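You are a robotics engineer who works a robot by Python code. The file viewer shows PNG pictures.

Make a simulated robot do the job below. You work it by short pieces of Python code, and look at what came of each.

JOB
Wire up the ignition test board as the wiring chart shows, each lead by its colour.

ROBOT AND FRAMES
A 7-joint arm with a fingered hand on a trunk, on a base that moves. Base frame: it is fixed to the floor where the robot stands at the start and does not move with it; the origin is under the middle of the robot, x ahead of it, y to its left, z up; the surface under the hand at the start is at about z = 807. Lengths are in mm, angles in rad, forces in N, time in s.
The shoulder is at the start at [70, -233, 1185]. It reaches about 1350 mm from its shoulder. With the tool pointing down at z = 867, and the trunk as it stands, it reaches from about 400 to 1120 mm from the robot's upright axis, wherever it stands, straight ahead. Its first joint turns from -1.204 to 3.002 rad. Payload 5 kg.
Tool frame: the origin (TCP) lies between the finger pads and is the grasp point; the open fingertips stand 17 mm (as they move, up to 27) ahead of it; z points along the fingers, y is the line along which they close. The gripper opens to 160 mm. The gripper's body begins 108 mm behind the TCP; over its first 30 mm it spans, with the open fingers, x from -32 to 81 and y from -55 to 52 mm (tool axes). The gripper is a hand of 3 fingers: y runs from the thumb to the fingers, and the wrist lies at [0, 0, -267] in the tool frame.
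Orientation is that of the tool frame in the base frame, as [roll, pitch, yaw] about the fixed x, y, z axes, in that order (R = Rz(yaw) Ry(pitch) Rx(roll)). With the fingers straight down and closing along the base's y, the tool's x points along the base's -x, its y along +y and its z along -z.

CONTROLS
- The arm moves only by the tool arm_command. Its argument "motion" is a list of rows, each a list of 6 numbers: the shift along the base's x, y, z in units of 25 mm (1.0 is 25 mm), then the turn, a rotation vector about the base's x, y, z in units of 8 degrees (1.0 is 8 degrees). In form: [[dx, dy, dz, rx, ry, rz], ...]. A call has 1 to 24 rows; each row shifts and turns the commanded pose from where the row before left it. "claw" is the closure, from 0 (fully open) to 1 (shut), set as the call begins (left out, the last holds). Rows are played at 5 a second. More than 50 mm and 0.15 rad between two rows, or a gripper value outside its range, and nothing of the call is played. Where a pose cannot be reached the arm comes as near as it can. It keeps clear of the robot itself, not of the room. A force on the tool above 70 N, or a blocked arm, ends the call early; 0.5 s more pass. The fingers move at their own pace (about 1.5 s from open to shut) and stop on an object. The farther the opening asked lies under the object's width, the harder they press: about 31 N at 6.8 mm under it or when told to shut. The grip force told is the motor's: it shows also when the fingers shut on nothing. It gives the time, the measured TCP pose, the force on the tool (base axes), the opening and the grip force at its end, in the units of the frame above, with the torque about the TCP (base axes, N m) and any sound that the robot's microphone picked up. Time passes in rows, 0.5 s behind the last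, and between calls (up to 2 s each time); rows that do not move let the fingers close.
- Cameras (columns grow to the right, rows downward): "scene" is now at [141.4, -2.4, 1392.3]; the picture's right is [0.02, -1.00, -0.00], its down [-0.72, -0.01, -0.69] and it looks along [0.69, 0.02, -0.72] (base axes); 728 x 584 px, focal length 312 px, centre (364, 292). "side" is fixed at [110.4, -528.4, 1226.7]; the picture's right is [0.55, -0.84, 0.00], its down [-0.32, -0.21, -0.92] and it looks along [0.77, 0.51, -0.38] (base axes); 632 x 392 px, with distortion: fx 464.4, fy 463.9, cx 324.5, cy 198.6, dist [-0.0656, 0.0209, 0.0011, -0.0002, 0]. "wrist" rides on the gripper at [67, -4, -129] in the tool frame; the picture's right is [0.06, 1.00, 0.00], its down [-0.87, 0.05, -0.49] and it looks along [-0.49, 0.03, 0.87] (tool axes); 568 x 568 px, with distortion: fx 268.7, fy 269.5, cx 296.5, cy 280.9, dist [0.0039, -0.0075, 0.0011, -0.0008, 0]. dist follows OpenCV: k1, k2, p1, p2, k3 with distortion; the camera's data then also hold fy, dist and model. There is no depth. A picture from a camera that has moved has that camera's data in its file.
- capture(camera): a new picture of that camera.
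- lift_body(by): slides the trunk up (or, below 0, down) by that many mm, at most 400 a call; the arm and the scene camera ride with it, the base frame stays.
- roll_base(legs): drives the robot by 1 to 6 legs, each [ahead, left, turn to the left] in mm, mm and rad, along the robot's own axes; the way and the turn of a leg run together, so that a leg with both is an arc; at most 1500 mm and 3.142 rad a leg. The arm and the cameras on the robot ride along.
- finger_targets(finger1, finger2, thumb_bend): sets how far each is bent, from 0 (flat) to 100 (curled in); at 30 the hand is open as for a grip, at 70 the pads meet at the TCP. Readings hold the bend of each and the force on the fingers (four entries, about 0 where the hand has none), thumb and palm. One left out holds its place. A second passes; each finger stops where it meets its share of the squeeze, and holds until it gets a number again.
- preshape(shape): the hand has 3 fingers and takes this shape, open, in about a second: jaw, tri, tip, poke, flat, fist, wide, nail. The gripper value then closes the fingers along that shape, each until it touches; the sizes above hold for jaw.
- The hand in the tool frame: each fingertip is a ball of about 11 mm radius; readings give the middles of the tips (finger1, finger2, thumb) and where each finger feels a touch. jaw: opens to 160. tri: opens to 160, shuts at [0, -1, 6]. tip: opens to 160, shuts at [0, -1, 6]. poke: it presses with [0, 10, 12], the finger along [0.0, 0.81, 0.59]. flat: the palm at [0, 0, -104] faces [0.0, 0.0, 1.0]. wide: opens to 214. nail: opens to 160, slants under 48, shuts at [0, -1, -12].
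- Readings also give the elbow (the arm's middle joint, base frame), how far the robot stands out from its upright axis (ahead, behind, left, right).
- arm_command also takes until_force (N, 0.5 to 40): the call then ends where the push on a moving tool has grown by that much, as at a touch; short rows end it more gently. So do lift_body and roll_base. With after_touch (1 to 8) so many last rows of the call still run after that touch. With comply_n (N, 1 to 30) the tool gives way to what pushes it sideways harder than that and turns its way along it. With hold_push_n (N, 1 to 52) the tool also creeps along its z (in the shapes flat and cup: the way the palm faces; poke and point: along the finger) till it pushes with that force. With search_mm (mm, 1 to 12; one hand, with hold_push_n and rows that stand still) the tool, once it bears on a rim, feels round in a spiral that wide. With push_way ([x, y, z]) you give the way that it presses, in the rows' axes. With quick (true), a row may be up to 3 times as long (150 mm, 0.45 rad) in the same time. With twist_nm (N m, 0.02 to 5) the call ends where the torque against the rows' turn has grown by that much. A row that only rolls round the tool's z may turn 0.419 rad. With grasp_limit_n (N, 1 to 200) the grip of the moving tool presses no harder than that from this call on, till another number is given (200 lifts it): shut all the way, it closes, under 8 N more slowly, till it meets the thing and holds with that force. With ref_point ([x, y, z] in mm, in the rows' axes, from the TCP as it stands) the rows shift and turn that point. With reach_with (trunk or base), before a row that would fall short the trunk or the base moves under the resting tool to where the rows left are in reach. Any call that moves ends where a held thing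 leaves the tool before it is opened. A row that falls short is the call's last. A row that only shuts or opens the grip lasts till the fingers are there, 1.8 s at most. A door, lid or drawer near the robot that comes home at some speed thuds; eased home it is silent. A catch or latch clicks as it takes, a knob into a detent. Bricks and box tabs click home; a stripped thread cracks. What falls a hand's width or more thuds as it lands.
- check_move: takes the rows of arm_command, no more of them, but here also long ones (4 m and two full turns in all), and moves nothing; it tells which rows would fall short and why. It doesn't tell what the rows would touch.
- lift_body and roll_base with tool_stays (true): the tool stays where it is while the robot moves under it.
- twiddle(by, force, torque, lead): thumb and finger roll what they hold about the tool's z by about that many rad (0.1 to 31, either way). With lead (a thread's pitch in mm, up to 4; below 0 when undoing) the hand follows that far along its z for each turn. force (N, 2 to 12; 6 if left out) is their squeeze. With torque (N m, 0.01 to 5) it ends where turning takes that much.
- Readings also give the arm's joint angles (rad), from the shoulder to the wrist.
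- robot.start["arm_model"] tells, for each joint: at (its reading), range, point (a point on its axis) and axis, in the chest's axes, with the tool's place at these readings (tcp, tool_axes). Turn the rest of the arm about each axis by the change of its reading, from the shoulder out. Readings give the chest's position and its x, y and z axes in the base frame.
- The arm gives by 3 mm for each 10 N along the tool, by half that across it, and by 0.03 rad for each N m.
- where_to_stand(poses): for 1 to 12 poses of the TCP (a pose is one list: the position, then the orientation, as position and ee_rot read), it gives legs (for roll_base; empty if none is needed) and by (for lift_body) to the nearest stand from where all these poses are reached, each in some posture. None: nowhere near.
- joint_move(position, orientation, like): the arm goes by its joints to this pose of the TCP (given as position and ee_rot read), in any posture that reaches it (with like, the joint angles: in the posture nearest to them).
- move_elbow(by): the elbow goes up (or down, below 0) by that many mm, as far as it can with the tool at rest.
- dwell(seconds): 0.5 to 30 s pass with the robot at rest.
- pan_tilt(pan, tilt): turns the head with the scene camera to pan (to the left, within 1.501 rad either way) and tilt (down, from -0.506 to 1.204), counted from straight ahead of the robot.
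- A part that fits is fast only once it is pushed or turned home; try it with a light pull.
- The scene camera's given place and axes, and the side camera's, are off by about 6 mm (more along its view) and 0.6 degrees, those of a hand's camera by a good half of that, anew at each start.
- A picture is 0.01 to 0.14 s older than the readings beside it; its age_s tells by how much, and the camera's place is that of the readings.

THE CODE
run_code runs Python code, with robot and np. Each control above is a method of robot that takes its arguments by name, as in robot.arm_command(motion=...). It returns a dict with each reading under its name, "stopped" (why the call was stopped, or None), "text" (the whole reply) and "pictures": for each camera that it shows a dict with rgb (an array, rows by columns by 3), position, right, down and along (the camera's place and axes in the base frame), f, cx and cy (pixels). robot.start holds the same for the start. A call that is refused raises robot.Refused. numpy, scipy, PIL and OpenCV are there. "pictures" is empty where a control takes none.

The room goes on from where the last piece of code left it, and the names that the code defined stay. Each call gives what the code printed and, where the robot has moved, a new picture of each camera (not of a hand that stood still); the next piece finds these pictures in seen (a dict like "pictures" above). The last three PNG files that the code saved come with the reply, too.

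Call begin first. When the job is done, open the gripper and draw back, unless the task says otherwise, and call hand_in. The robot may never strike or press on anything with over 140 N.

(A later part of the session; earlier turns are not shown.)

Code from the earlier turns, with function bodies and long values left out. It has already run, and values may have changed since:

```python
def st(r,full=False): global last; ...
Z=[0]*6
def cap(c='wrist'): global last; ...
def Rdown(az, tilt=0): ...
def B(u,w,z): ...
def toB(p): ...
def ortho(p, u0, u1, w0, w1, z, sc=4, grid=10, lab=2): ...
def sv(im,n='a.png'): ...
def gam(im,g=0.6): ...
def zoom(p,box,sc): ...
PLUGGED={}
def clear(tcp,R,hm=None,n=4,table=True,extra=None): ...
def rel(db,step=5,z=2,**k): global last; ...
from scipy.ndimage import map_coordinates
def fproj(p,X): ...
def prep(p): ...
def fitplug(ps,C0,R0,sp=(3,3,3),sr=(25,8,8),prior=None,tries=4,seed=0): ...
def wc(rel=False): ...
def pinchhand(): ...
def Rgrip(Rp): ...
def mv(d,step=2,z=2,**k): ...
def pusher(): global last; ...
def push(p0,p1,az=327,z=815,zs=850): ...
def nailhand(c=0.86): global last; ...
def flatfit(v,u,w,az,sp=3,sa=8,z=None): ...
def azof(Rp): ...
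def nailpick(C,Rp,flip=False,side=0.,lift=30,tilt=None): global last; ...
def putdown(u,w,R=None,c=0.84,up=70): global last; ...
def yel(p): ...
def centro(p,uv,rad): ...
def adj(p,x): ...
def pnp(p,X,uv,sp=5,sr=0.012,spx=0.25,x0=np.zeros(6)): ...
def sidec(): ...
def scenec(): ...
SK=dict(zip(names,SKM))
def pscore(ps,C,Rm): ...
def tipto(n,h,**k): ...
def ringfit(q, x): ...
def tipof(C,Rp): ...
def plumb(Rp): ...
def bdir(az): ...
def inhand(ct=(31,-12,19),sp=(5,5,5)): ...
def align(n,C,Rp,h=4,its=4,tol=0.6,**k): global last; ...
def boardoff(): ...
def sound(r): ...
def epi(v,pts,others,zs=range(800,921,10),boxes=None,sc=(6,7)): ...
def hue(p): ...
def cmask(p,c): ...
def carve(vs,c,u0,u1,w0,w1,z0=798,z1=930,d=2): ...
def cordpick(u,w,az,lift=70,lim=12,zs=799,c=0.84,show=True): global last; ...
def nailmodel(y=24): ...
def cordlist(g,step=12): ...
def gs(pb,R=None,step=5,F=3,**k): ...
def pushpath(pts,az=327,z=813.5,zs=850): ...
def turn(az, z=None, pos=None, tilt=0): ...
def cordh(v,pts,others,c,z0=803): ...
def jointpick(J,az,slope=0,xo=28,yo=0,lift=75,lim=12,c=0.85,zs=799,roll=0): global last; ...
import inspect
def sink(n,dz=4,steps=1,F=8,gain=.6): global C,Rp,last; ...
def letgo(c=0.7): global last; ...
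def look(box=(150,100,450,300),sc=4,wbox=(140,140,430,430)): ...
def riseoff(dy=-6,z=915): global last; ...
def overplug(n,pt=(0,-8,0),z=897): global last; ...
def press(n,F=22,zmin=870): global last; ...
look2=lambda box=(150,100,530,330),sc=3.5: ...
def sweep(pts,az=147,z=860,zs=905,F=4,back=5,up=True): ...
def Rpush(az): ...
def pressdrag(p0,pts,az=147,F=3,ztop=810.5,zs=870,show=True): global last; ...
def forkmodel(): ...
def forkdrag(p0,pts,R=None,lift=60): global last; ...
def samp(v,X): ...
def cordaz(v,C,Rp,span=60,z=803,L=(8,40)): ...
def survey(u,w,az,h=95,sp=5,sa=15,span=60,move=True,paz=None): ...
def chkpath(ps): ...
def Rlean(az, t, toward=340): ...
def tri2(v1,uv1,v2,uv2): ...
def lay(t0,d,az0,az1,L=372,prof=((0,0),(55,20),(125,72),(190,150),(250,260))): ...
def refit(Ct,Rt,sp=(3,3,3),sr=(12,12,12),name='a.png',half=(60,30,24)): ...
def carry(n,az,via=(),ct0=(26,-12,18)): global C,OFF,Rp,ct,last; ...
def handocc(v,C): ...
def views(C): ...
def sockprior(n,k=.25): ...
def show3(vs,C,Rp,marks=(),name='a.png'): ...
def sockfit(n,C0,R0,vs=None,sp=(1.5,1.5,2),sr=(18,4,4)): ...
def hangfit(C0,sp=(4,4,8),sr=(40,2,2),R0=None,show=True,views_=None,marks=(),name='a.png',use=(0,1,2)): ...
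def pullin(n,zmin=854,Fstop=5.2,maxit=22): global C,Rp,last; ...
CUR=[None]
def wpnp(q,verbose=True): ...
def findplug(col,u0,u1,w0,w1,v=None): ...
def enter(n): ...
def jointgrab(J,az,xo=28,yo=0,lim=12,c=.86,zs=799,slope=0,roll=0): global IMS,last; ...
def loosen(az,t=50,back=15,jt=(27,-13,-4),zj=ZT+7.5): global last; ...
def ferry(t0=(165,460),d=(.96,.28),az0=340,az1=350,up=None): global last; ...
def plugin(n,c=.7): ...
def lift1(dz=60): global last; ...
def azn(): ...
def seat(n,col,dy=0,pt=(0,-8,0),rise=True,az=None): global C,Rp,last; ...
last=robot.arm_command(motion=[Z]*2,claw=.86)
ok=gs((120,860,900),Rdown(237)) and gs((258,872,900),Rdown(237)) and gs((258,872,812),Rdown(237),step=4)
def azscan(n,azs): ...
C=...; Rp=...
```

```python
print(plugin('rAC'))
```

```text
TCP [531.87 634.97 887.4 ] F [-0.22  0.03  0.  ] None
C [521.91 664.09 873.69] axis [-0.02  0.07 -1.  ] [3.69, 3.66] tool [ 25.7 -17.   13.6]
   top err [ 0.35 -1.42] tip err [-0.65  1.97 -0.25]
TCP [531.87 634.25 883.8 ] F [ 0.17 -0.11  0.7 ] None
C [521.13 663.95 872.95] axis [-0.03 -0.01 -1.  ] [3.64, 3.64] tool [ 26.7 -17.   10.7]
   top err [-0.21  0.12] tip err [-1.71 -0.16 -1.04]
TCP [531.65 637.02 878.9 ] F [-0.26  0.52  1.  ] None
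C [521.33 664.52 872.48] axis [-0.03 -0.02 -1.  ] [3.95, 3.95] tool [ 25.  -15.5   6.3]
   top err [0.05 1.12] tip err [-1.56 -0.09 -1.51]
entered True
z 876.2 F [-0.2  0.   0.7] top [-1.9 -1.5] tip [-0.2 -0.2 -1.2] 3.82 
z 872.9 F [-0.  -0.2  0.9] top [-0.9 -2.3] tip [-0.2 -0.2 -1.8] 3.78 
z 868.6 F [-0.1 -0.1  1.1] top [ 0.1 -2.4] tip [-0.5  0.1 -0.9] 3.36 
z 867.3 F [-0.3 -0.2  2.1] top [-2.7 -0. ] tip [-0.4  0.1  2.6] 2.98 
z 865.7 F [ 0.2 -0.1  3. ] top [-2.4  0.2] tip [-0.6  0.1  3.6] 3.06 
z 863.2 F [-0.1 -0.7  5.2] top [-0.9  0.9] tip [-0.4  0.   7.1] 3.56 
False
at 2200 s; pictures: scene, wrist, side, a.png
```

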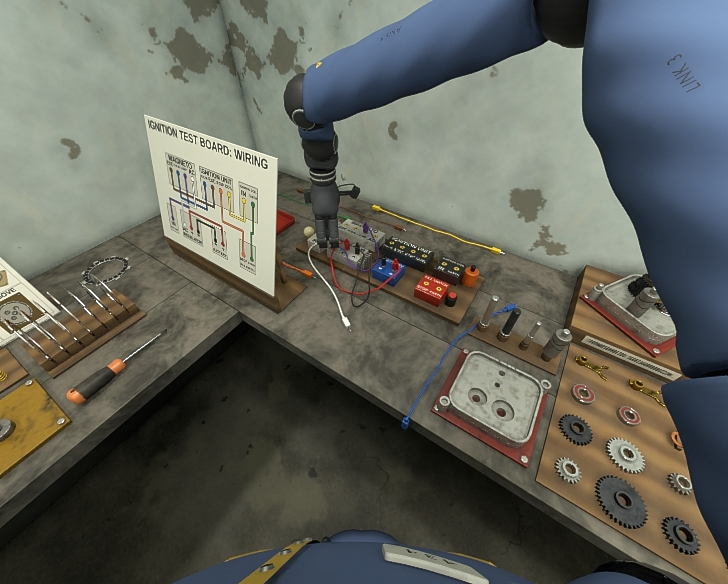

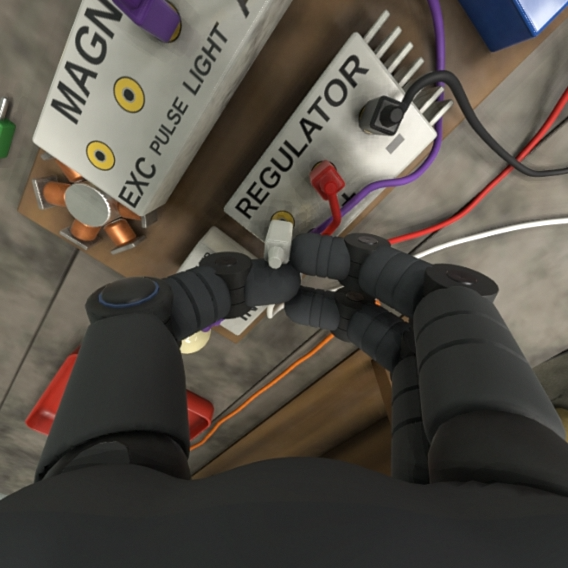

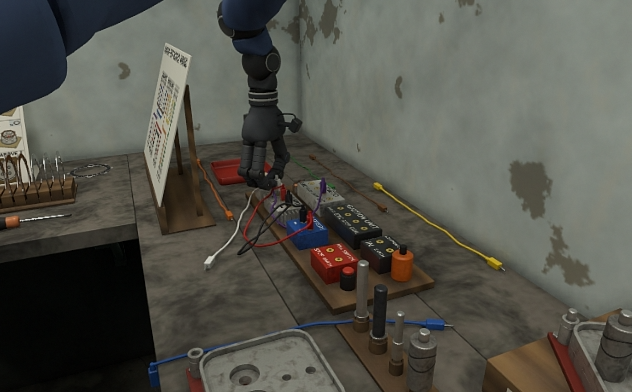

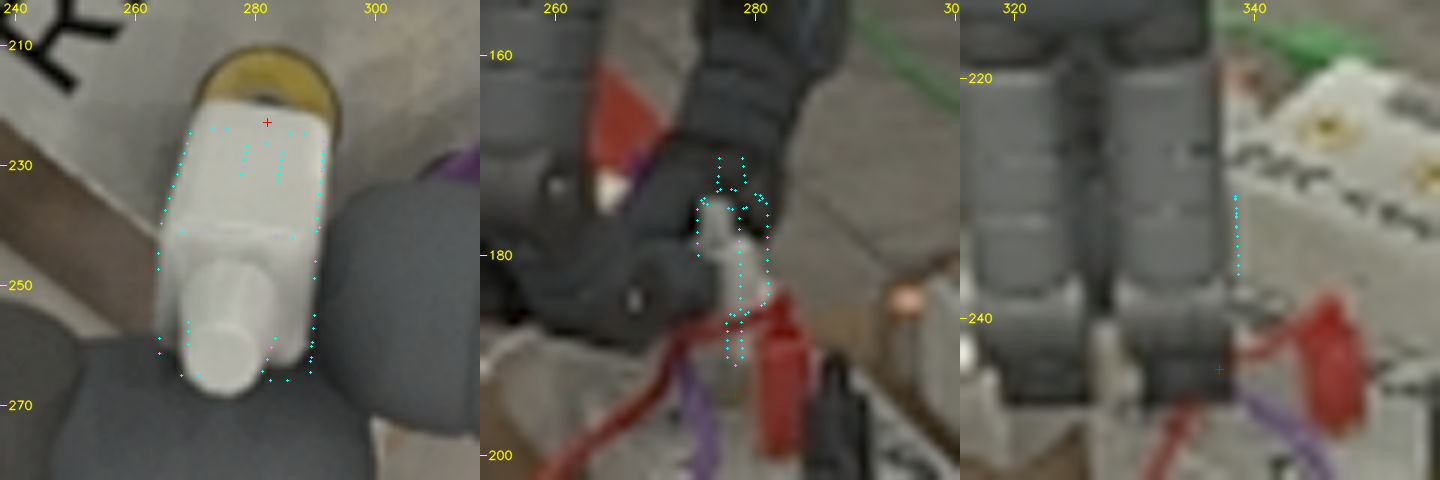

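```python
def sockprior(n,k=.25):
    def f(C,Rm):
        a=Rm[:,:,0];t=(SK[n][2]-1-C[:,2])/a[:,2];q=C+a*t[:,None]-SK[n]
        return k*(q[:,0]**2+q[:,1]**2)+.5*np.maximum(t-26.2,0)**2+.3*np.maximum(10.5-t,0)**2
    return f
C,Rp,vs,scs=sockfit('rAC',SK['rAC']+[0,0,23],plumb(Rp),sp=(2,2,2),sr=(18,5,5));print(toB(C),toB(Rp[:,0]),scs,toB(C-Rp[:,0]*22.5-SK['rAC']));show3(vs,C,Rp,[SK['rAC']]);st(last)
```

```text
[521.81 664.34 871.46] [ 0.01 -0.04 -1.  ] [3.04, 3.01] [-0.39  1.28 46.43]
t 2200.4 pos [828.9, 96.7, 863.2] rot [3.139, 0.0, -1.49] F [-0.9, 0.6, 4.9] T [-0.07, -0.08, 0.01] w 0.0 gf 19.8 stop None
at 2200 s; pictures: a.png
```

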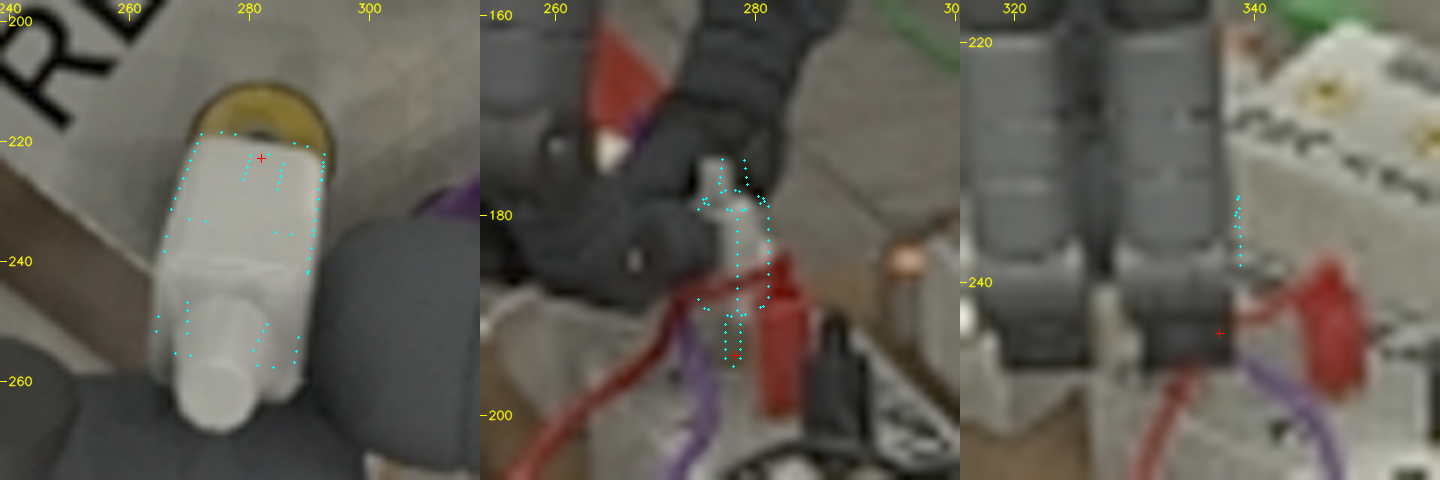

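```python
def ballscore(p,C,Rm,r=2.9,L=22.5):
    Jc=C-Rm[:,:,0]*L;v=Jc-p['position'];v/=np.linalg.norm(v,axis=1,keepdims=True)
    a=-Rm[:,:,0];e1=a-v*(a*v).sum(1,keepdims=True);e1/=np.linalg.norm(e1,axis=1,keepdims=True)+1e-9;e2=np.cross(v,e1)
    th=np.radians(np.arange(-100,101,20))[None,:,None]
    X=Jc[:,None]+r*(np.cos(th)*e1[:,None]+np.sin(th)*e2[:,None]);T=-np.sin(th)*e1[:,None]+np.cos(th)*e2[:,None]
    uv=fproj(p,X);t=fproj(p,X+T*.1)-uv;t/=np.linalg.norm(t,axis=-1,keepdims=True)+1e-9
    co=[(uv[...,1]+.5)*3-.5,(uv[...,0]+.5)*3-.5];A,Bq,Cq=[map_coordinates(g,co,order=1) for g in prep(p)]
    gn=np.sqrt(np.maximum(A*t[...,1]**2-2*Bq*t[...,0]*t[...,1]+Cq*t[...,0]**2,0));gt=np.sqrt(np.maximum(A*t[...,0]**2+2*Bq*t[...,0]*t[...,1]+Cq*t[...,1]**2,0))
    return np.sqrt(np.maximum(gn-gt,0)).mean(1)
def sockfit(n,C0,R0,vs=None,sp=(1.5,1.5,2),sr=(18,4,4),zp=0.):
    vs=vs or views(C0);f=sockprior(n,.2)
    pr=lambda C,Rm:f(C,Rm)-.15*ballscore(vs[0],C,Rm)+zp*np.maximum(C[:,2]-C0[2]-.5,0)**2
    C,Rp,scs=fitplug(vs,C0,R0,sp=sp,sr=sr,tries=2,prior=pr);return C,Rp,vs,scs
exec(inspect.getsource(pullin).replace("-[0,0,.3],Rp)","-[0,0,.3],Rp,zp=.15)"))
C,Rp,vs,scs=sockfit('rAC',SK['rAC']+[0,0,23],plumb(Rp),vs=vs,sp=(2,2,2),sr=(18,5,5));print(toB(C),toB(Rp[:,0]),scs,toB(C-Rp[:,0]*22.5-SK['rAC']));show3(vs,C,Rp,[SK['rAC'],C-Rp[:,0]*22.5])
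```

```text
[523.16 664.17 871.28] [-0.05  0.04 -1.  ] [3.81, 3.71] [ 2.29 -0.61 46.23]
at 2200 s; pictures: a.png
```

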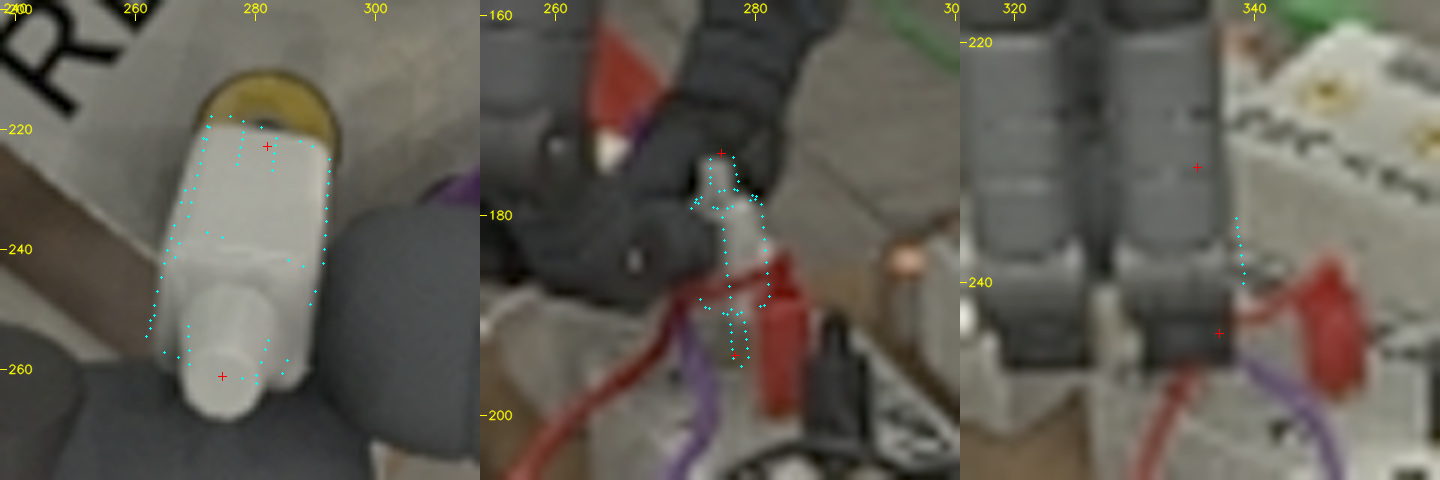

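```python
print(pullin('rAC',Fstop=7.5,maxit=4))
```

```text
z 860.8 F [ 0.2 -0.7  4.8] top [ 0.5 -0.3] tip [-0.5 -0.2 -7. ] 3.75 
z 860.2 F [ 0.3 -0.3  7.2] top [-0.  -0.7] tip [-0.5 -0.4 -8. ] 3.76 
z 857.7 F [-0.2 -0.9  8.4] top [ 1.2 -0.3] tip [-0.4 -0.5 -8.8] 3.8 
(np.float64(8.806565817382761), np.float64(8.4))
at 2204 s; pictures: scene, wrist, side, a.png
```

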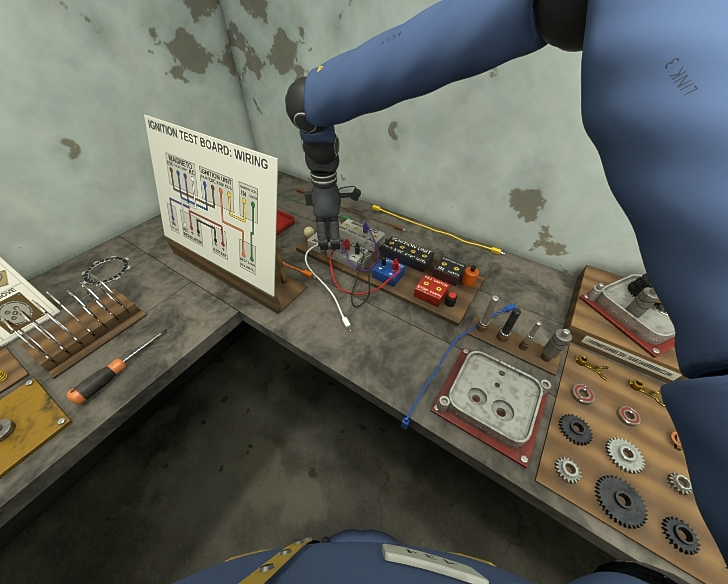

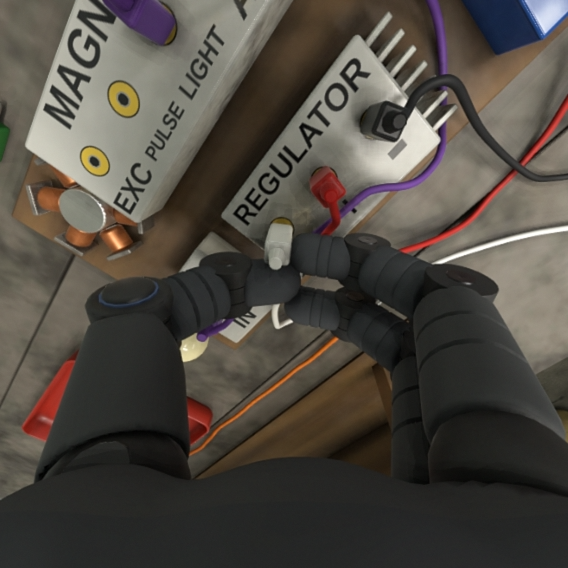

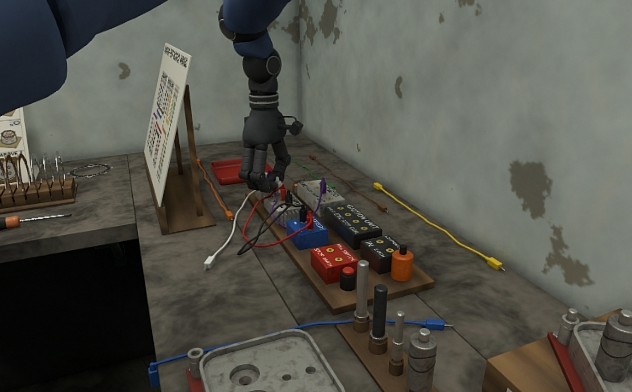

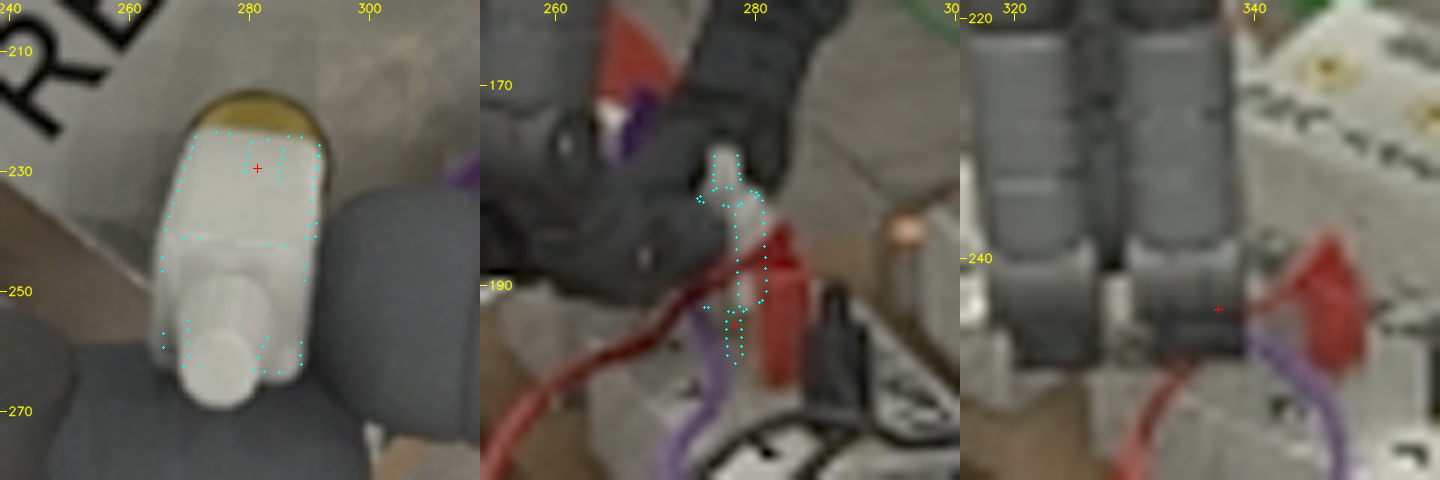

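```python
letgo(.75);look((230,140,330,230),8,(150,160,440,400))
```

```text
t 2204.9 pos [828.1, 95.7, 859.4] rot [3.14, 0.001, -1.49] F [1.2, -0.1, 3.6] T [-0.02, -0.01, -0.02] w 0.0 gf 20.7 stop None
t 2207.3 pos [829.2, 94.5, 858.3] rot [3.137, 0.001, -1.491] F [-0.3, -0.5, -0.7] T [-0.02, 0.03, 0.0] w 39.9 gf 0.0 stop None
[[15.1, 30.7, -11.3], [-15.2, 31.1, -12.0], [0.0, -31.5, -13.6]] [0.0, 0.1, 0.1, 0.1, 0.0, 0.1]
at 2207 s; pictures: scene, wrist, side, b.png, a.png
```

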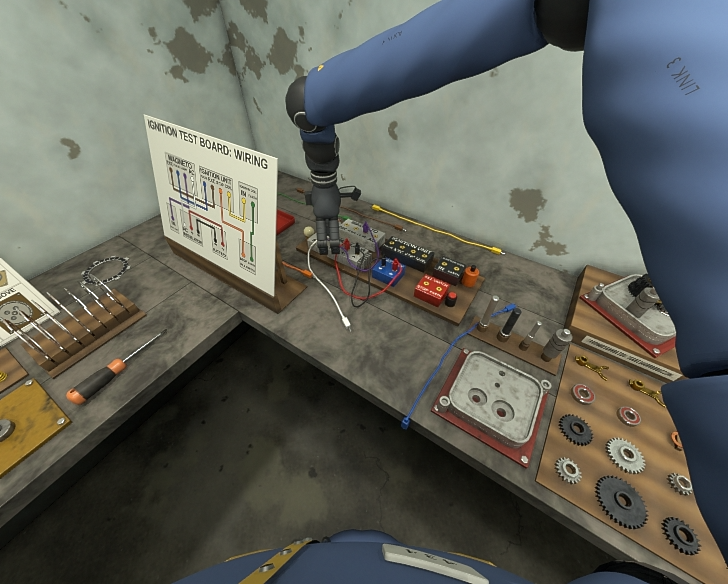

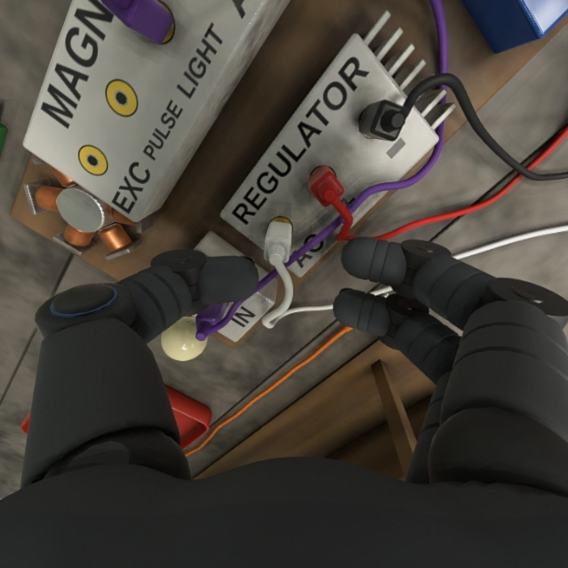

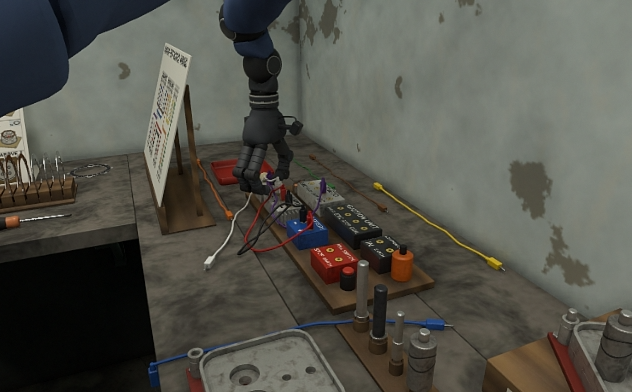

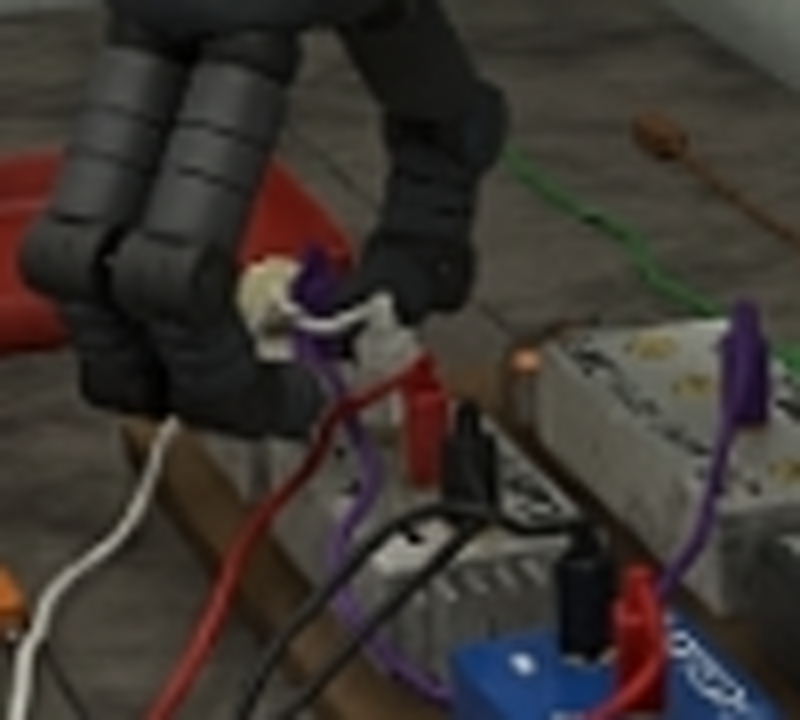

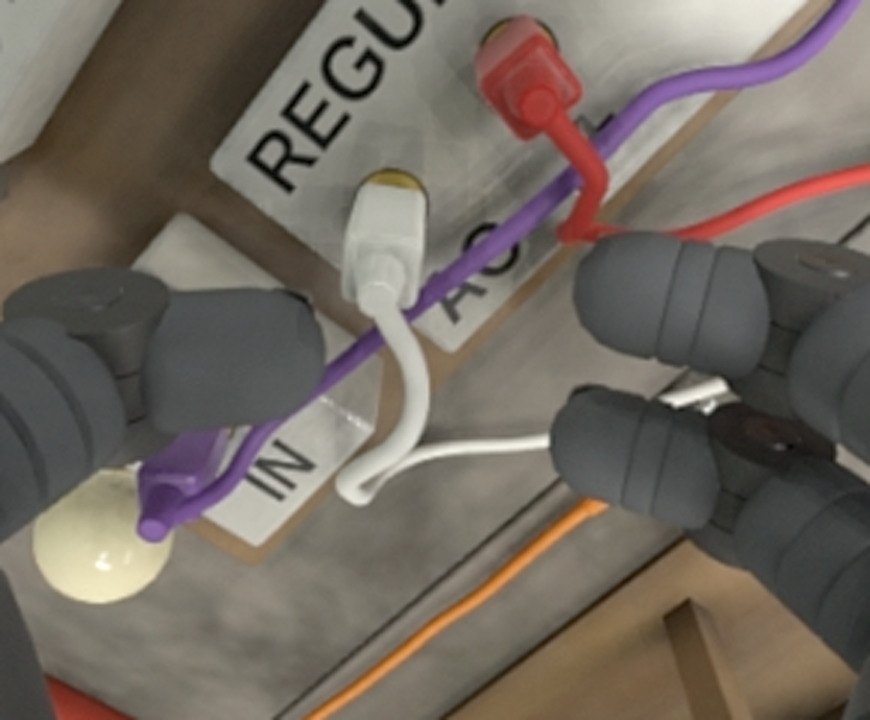

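```python
seat('rAC','white')
if 'rAC' in PLUGGED:
    rel((-10,0,50),step=15);last=robot.arm_command(motion=[Z]*3,claw=.86)
    turn(230,pos=(430,570,960))
    J,a=survey(362,474,205,sp=8,sa=20)
```

```text
t 2211.0 pos [826.9, 95.1, 916.1] rot [3.137, 0.001, -1.491] F [-0.7, 0.1, -0.2] T [0.03, 0.0, 0.01] w 39.9 gf 0.1 stop None
before [521.78 663.63 865.01] [-0.   -0.01 -1.  ] [4.14, 4.14]
press az 249.5719927459943 6.038608698589833
off [-0.39  1.07  0.  ]
err [-0.62 -0.38 -0.5 ]
  z 888.5 [0.49 0.75 0.6 ]  
  z 885.9 [ 0.5  -0.33 -0.6 ]  
  z 882.7 [ 0.7  -0.21  0.9 ]  
  z 882.2 [-0.56  0.6   3.6 ]  
  z 881.5 [0.66 0.29 7.5 ]  
  z 880.7 [-0.25 -0.2   9.3 ]  
  z 876.5 [-1.19 -0.18  7.7 ]  
  z 874.9 [-1.2   0.54 10.1 ]  
  z 874.4 [-1.62  1.17 15.  ]  
  z 875.8 [-1.52  1.7  19.3 ]  
  z 875.3 [-1.76  1.14 23.8 ]  
after [521.61 663.7  860.77] [ 0.02  0.   -1.  ] [4.03, 4.03]
{'mL': 'purple', 'lIN': 'purple', 'r+': 'red', 'b+': 'red', 'r-': 'black', 'b-': 'black', 'rAC': 'white'}
C [359.08 477.82 806.55] az 206.7 pitch -0.3 roll 4.0 tip [336.19 464.47 806.71] [7.82, 7.82, 7.82]
J [378.52 489.16 806.42] cord az 204.0 score 222
at 2245 s; pictures: scene, wrist, side, c.png, a.png
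```

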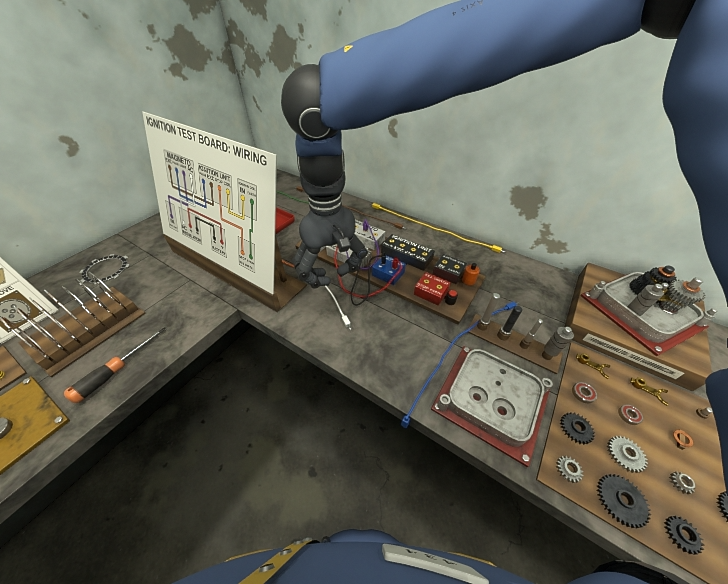

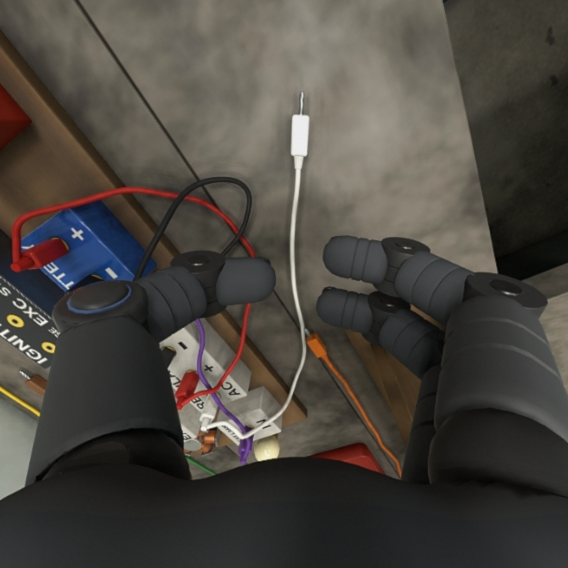

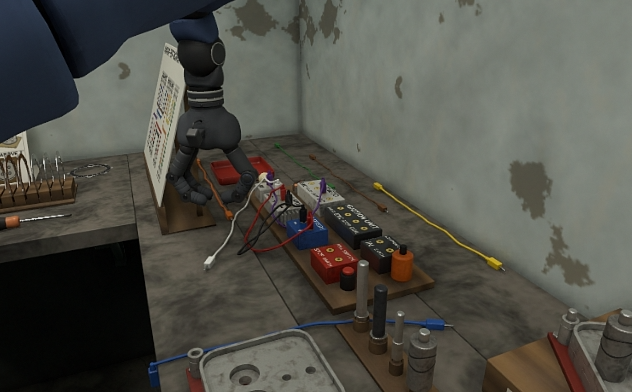

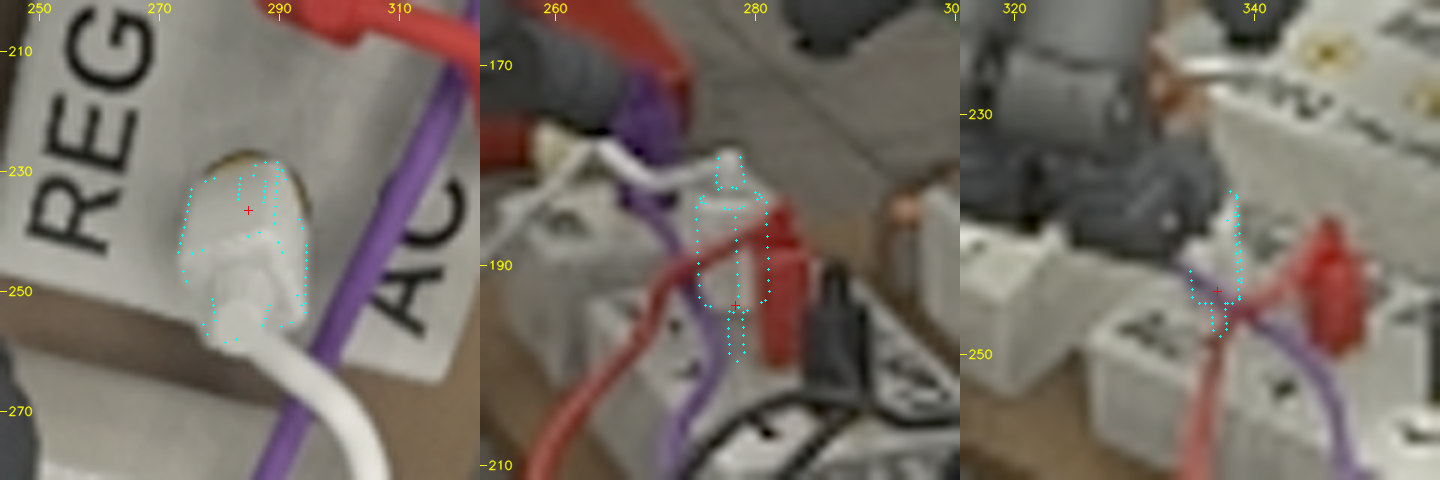

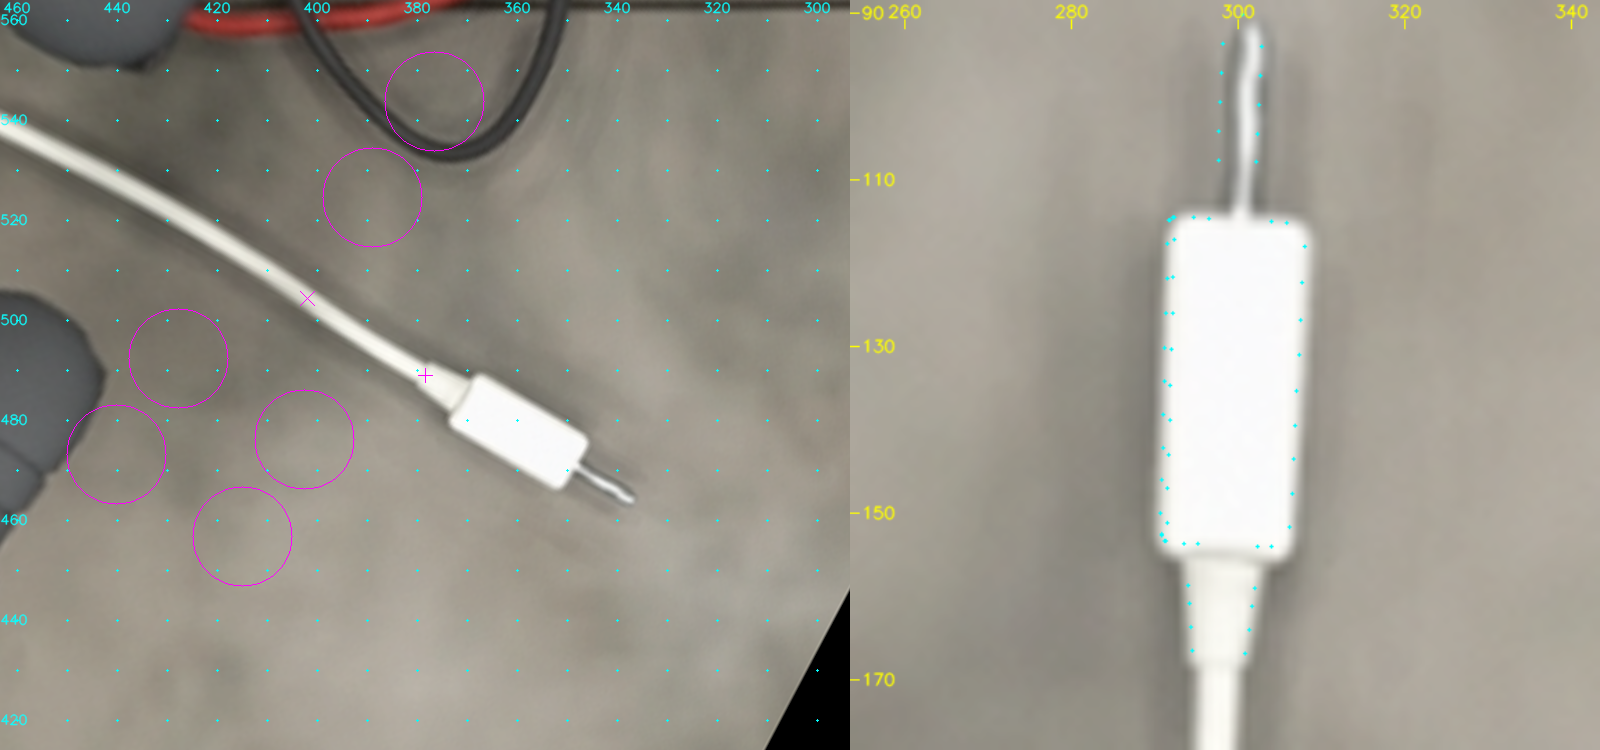

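```python
turn(150,pos=(380,500,900));pusher()
push((380,511),(402,474),az=147,z=812.5)
rel((-30,0,20),step=15);nailhand(.86)
J,a=survey(378,452,195,sp=8,sa=20)
```

```text
jaw [[15.4, 90.1, 6.2], [-14.8, 90.3, 5.8], [-0.4, -91.8, 4.9]]
{'finger2': 100} [[15.4, 90.1, 6.2], [-15.1, -24.3, -53.3], [-0.4, -91.8, 4.9]] [30.0, 100.0, 30.0] [0.0, 0.0, 0.0, 0.0, 0.1, 0.1] w 168.6 gf 0.2 F [-0.3, -0.2, 0.0]
{'finger1': 66, 'thumb_bend': 45} [[14.4, 18.1, 5.7], [-15.1, -24.3, -53.3], [0.0, -50.7, -0.1]] [66.0, 100.0, 41.0] [0.0, 0.0, 0.1, 0.1, 0.1, 0.0] w 56.0 gf 0.1 F [0.3, 0.4, -0.4]
[(54.0, 'chart', 'wrist1'), (76.9, 'base', 'f2_0')]
[(28.5, 'chart', 'wrist1'), (60.7, 'standf', 'f1_1')]
t 2269.0 pos [638.3, 19.5, 820.8] rot [-2.969, -0.003, 2.569] F [-0.5, -1.5, 3.1] T [0.04, 0.03, -0.01] w 55.9 gf 1.2 stop stopped in row 15: the force on the tool changed by as much as was asked; the commanded pose now lies on the row's line, as far along as the tool got
[381.06 509.49 811.2 ]
t 2272.7 pos [618.0, 58.1, 821.9] rot [-2.971, -0.003, 2.569] F [0.1, 0.0, 1.1] T [0.0, -0.02, -0.01] w 55.9 gf 0.7 stop None
jaw [[14.9, 90.3, 6.3], [-14.8, 89.7, 6.6], [0.3, -92.8, 5.1]]
nail [[14.9, 90.3, 6.3], [-14.8, 89.7, 6.6], [0.3, -92.8, 5.1]]
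C [379.5  458.06 806.52] az 259.5 pitch 0.7 roll -2.0 tip [355.03 468.23 806.21] [7.39, 7.37, 4.19]
J [400.28 449.43 806.78] cord az 202.7 score 20
Traceback (most recent call last):
  File "code150", line 4, in <module>
    J,a=survey(378,452,195,sp=8,sa=20)
        ~~~~~~^^^^^^^^^^^^^^^^^^^^^^^^
  File "code102", line 22, in survey
    sv(np.hstack([gam(im,.8),cv2.resize(over(v,C,Rp,sc=6),(750,750))]),'a.png');return J,a
       ~~~~~~~~~^^^^^^^^^^^^^^^^^^^^^^^^^^^^^^^^^^^^^^^^^^^^^^^^^^^^^^
ValueError: all the input array dimensions except for the concatenation axis must match exactly, but along dimension 0, the array at index 0 has size 749 and the array at index 1 has size 750
at 2291 s; pictures: scene, wrist, side
```

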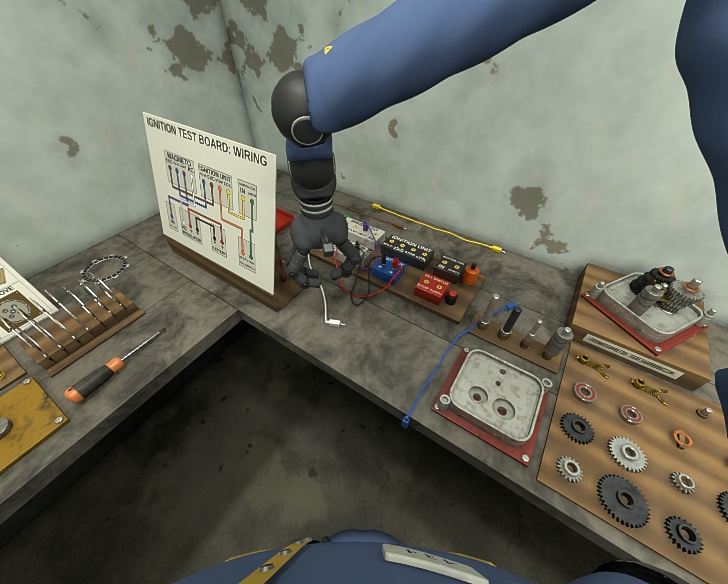

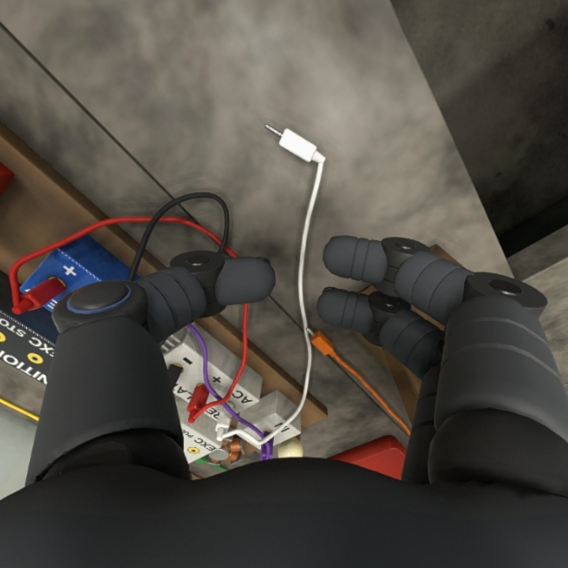

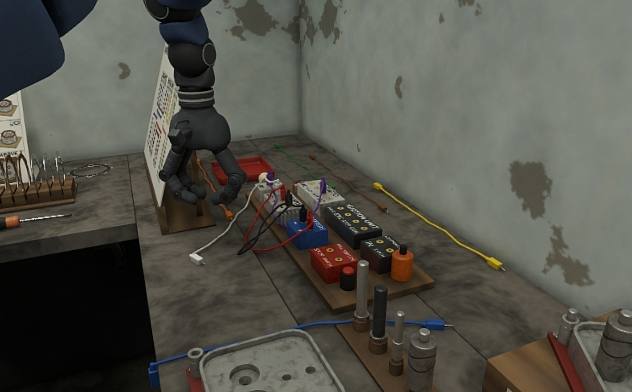

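```python
exec(inspect.getsource(survey).replace("gam(im,.8),","cv2.resize(gam(im,.8),(850,750)),").replace("span=60","span=100"))
J,a=survey(379.5,458,195,sp=2,sa=4,move=False,paz=259.5)
print(clear(B(*J[:2],799)-Rdown(a)[:,0]*28,Rdown(a),nailmodel(23),table=False))
```

```text
C [379.36 458.45 806.47] az 261.4 pitch -2.4 roll -2.4 tip [355.26 469.41 807.56] [7.44, 7.39, 7.39]
J [399.83 449.15 805.54] cord az 185.6 score 226
[(22.9, 'standf', 'f2_1'), (33.1, 'chart', 'f2_1'), (38.0, 'stand', 'f2_1'), (90.1, 'strut', 'f2_1')]
at 2291 s; pictures: a.png
```

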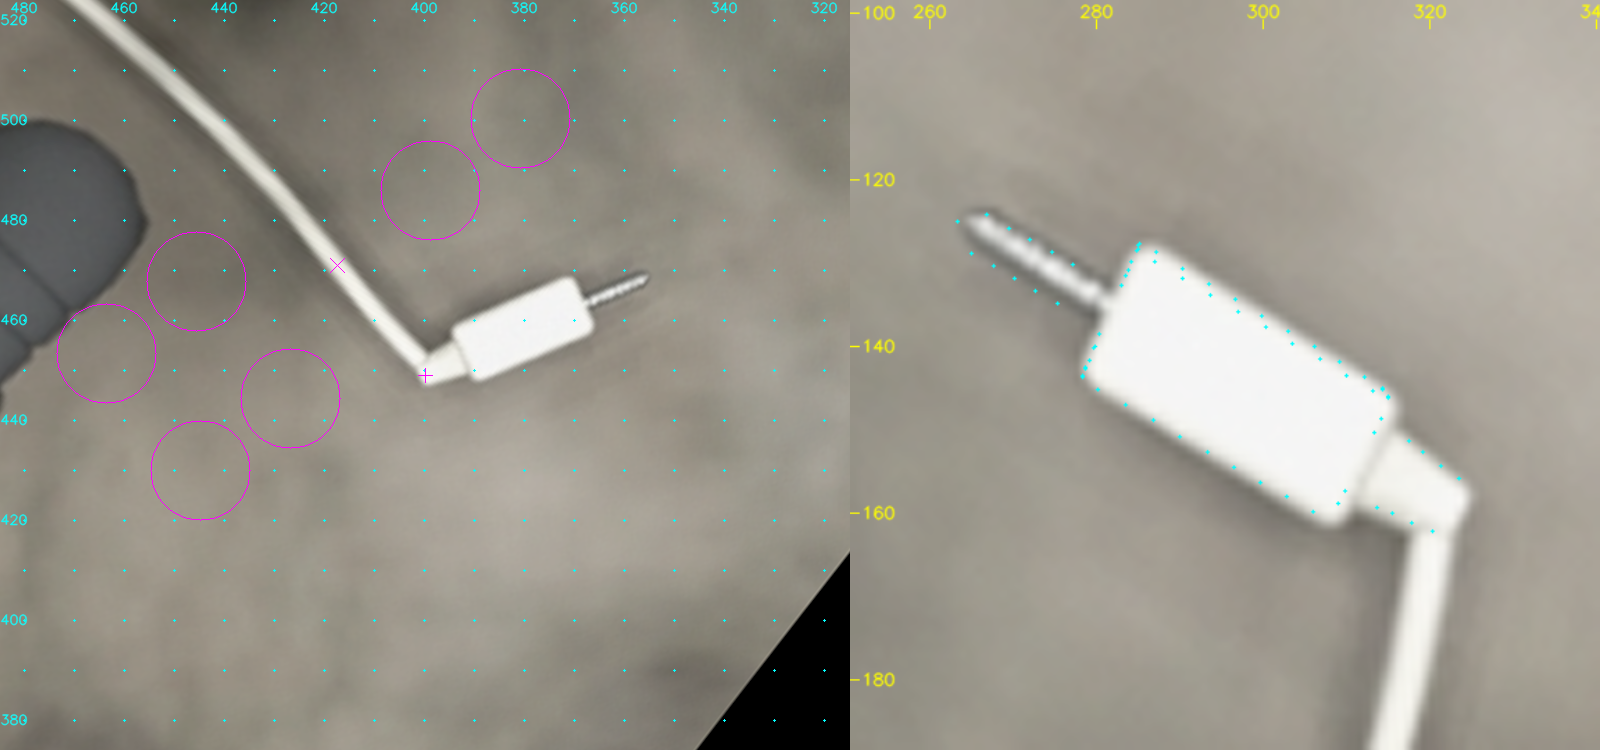

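```python
z=jointgrab(J,a);lift1()
CUR[0]='mAC';azscan('mAC',(345,358,370))
if z<800.5 and carry('mAC',360,via=[((390,510,930),225),((385,590,965),280),((410,680,965),335)],ct0=(24,-15,16)):
    C,Rp=align('mAC',C,Rp,h=5)
sv(zoom(sidec(),(200,140,420,290),5),'c.png')
```

```text
[(23.3, 'standf', 'f2_1'), (33.3, 'chart', 'f2_1'), (39.2, 'stand', 'f2_1')]
t 2300.4 pos [621.8, 94.1, 798.3] rot [3.141, -0.001, -3.046] F [0.7, 0.8, 0.5] T [0.04, -0.02, 0.02] w 22.5 gf 0.0 stop stopped in row 16: the force on the tool changed by as much as was asked; the commanded pose now lies on the row's line, as far along as the tool got
[0.4, 0.2, 0.0, 0.0, 2.8, 0.0] [[14.8, 5.1, -12.5], [-15.2, 3.4, -11.9], [0.8, -11.4, -13.2]]
t 2307.6 pos [622.6, 91.4, 857.1] rot [3.141, -0.001, -3.046] F [0.2, -0.6, -0.9] T [0.04, -0.01, -0.01] w 0.3 gf 20.2 stop None
345 [(7.7, 'plug_mL', 'th1'), (42.4, 'plug_r+', 'th1')] [(9.3, 'plug_mL', 'th0')]
358 [(15.0, 'plug_mL', 'th1'), (36.0, 'plug_r+', 'th1')] [(16.5, 'plug_mL', 'th0')]
370 [(21.1, 'plug_mL', 'th1'), (32.6, 'plug_r+', 'th1')] [(22.5, 'plug_mL', 'th0')]
no rings
C [387.37 461.1  846.06] axis [-0.12 -0.02 -0.99] [5.03, 4.97] tool [ 26.5 -15.4  11.1]
in tool [ 26.5  -15.45  11.06]
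[(8.6, 'unit', 'f1_0'), (9.0, 'mag', 'th0'), (16.9, 'plug_mL', 'th1')] [(12.0, 'mag', 'th0'), (13.0, 'unit', 'f1_0')]
C [449.14 751.8  882.2 ] axis [ 0.01  0.01 -1.  ] [3.48, 3.48] tool [ 20.2 -14.8  17.2]
in tool [ 20.18 -14.77  17.15]
C [454.72 754.76 880.04] axis [ 0.01  0.01 -1.  ] [3.5, 3.48] tool [ 19.3 -15.1  17.1]
  err [ 0.38 -1.44  5.86]
C [455.33 754.96 879.45] axis [ 0.02 -0.01 -1.  ] [3.41, 3.4] tool [ 18.8 -14.7  16.4]
  err [ 0.99 -1.24  5.27]
C [454.68 754.24 879.83] axis [ 0.02 -0.   -1.  ] [3.26, 3.24] tool [ 17.6 -15.4  17.6]
  err [ 0.35 -1.96  5.65]
C [454.75 754.69 878.83] axis [ 0.03 -0.   -1.  ] [3.44, 3.44] tool [ 17.7 -16.5  19.8]
  err [ 0.41 -1.5   4.65]
at 2343 s; pictures: scene, wrist, side, b.png, a.png, c.png
```

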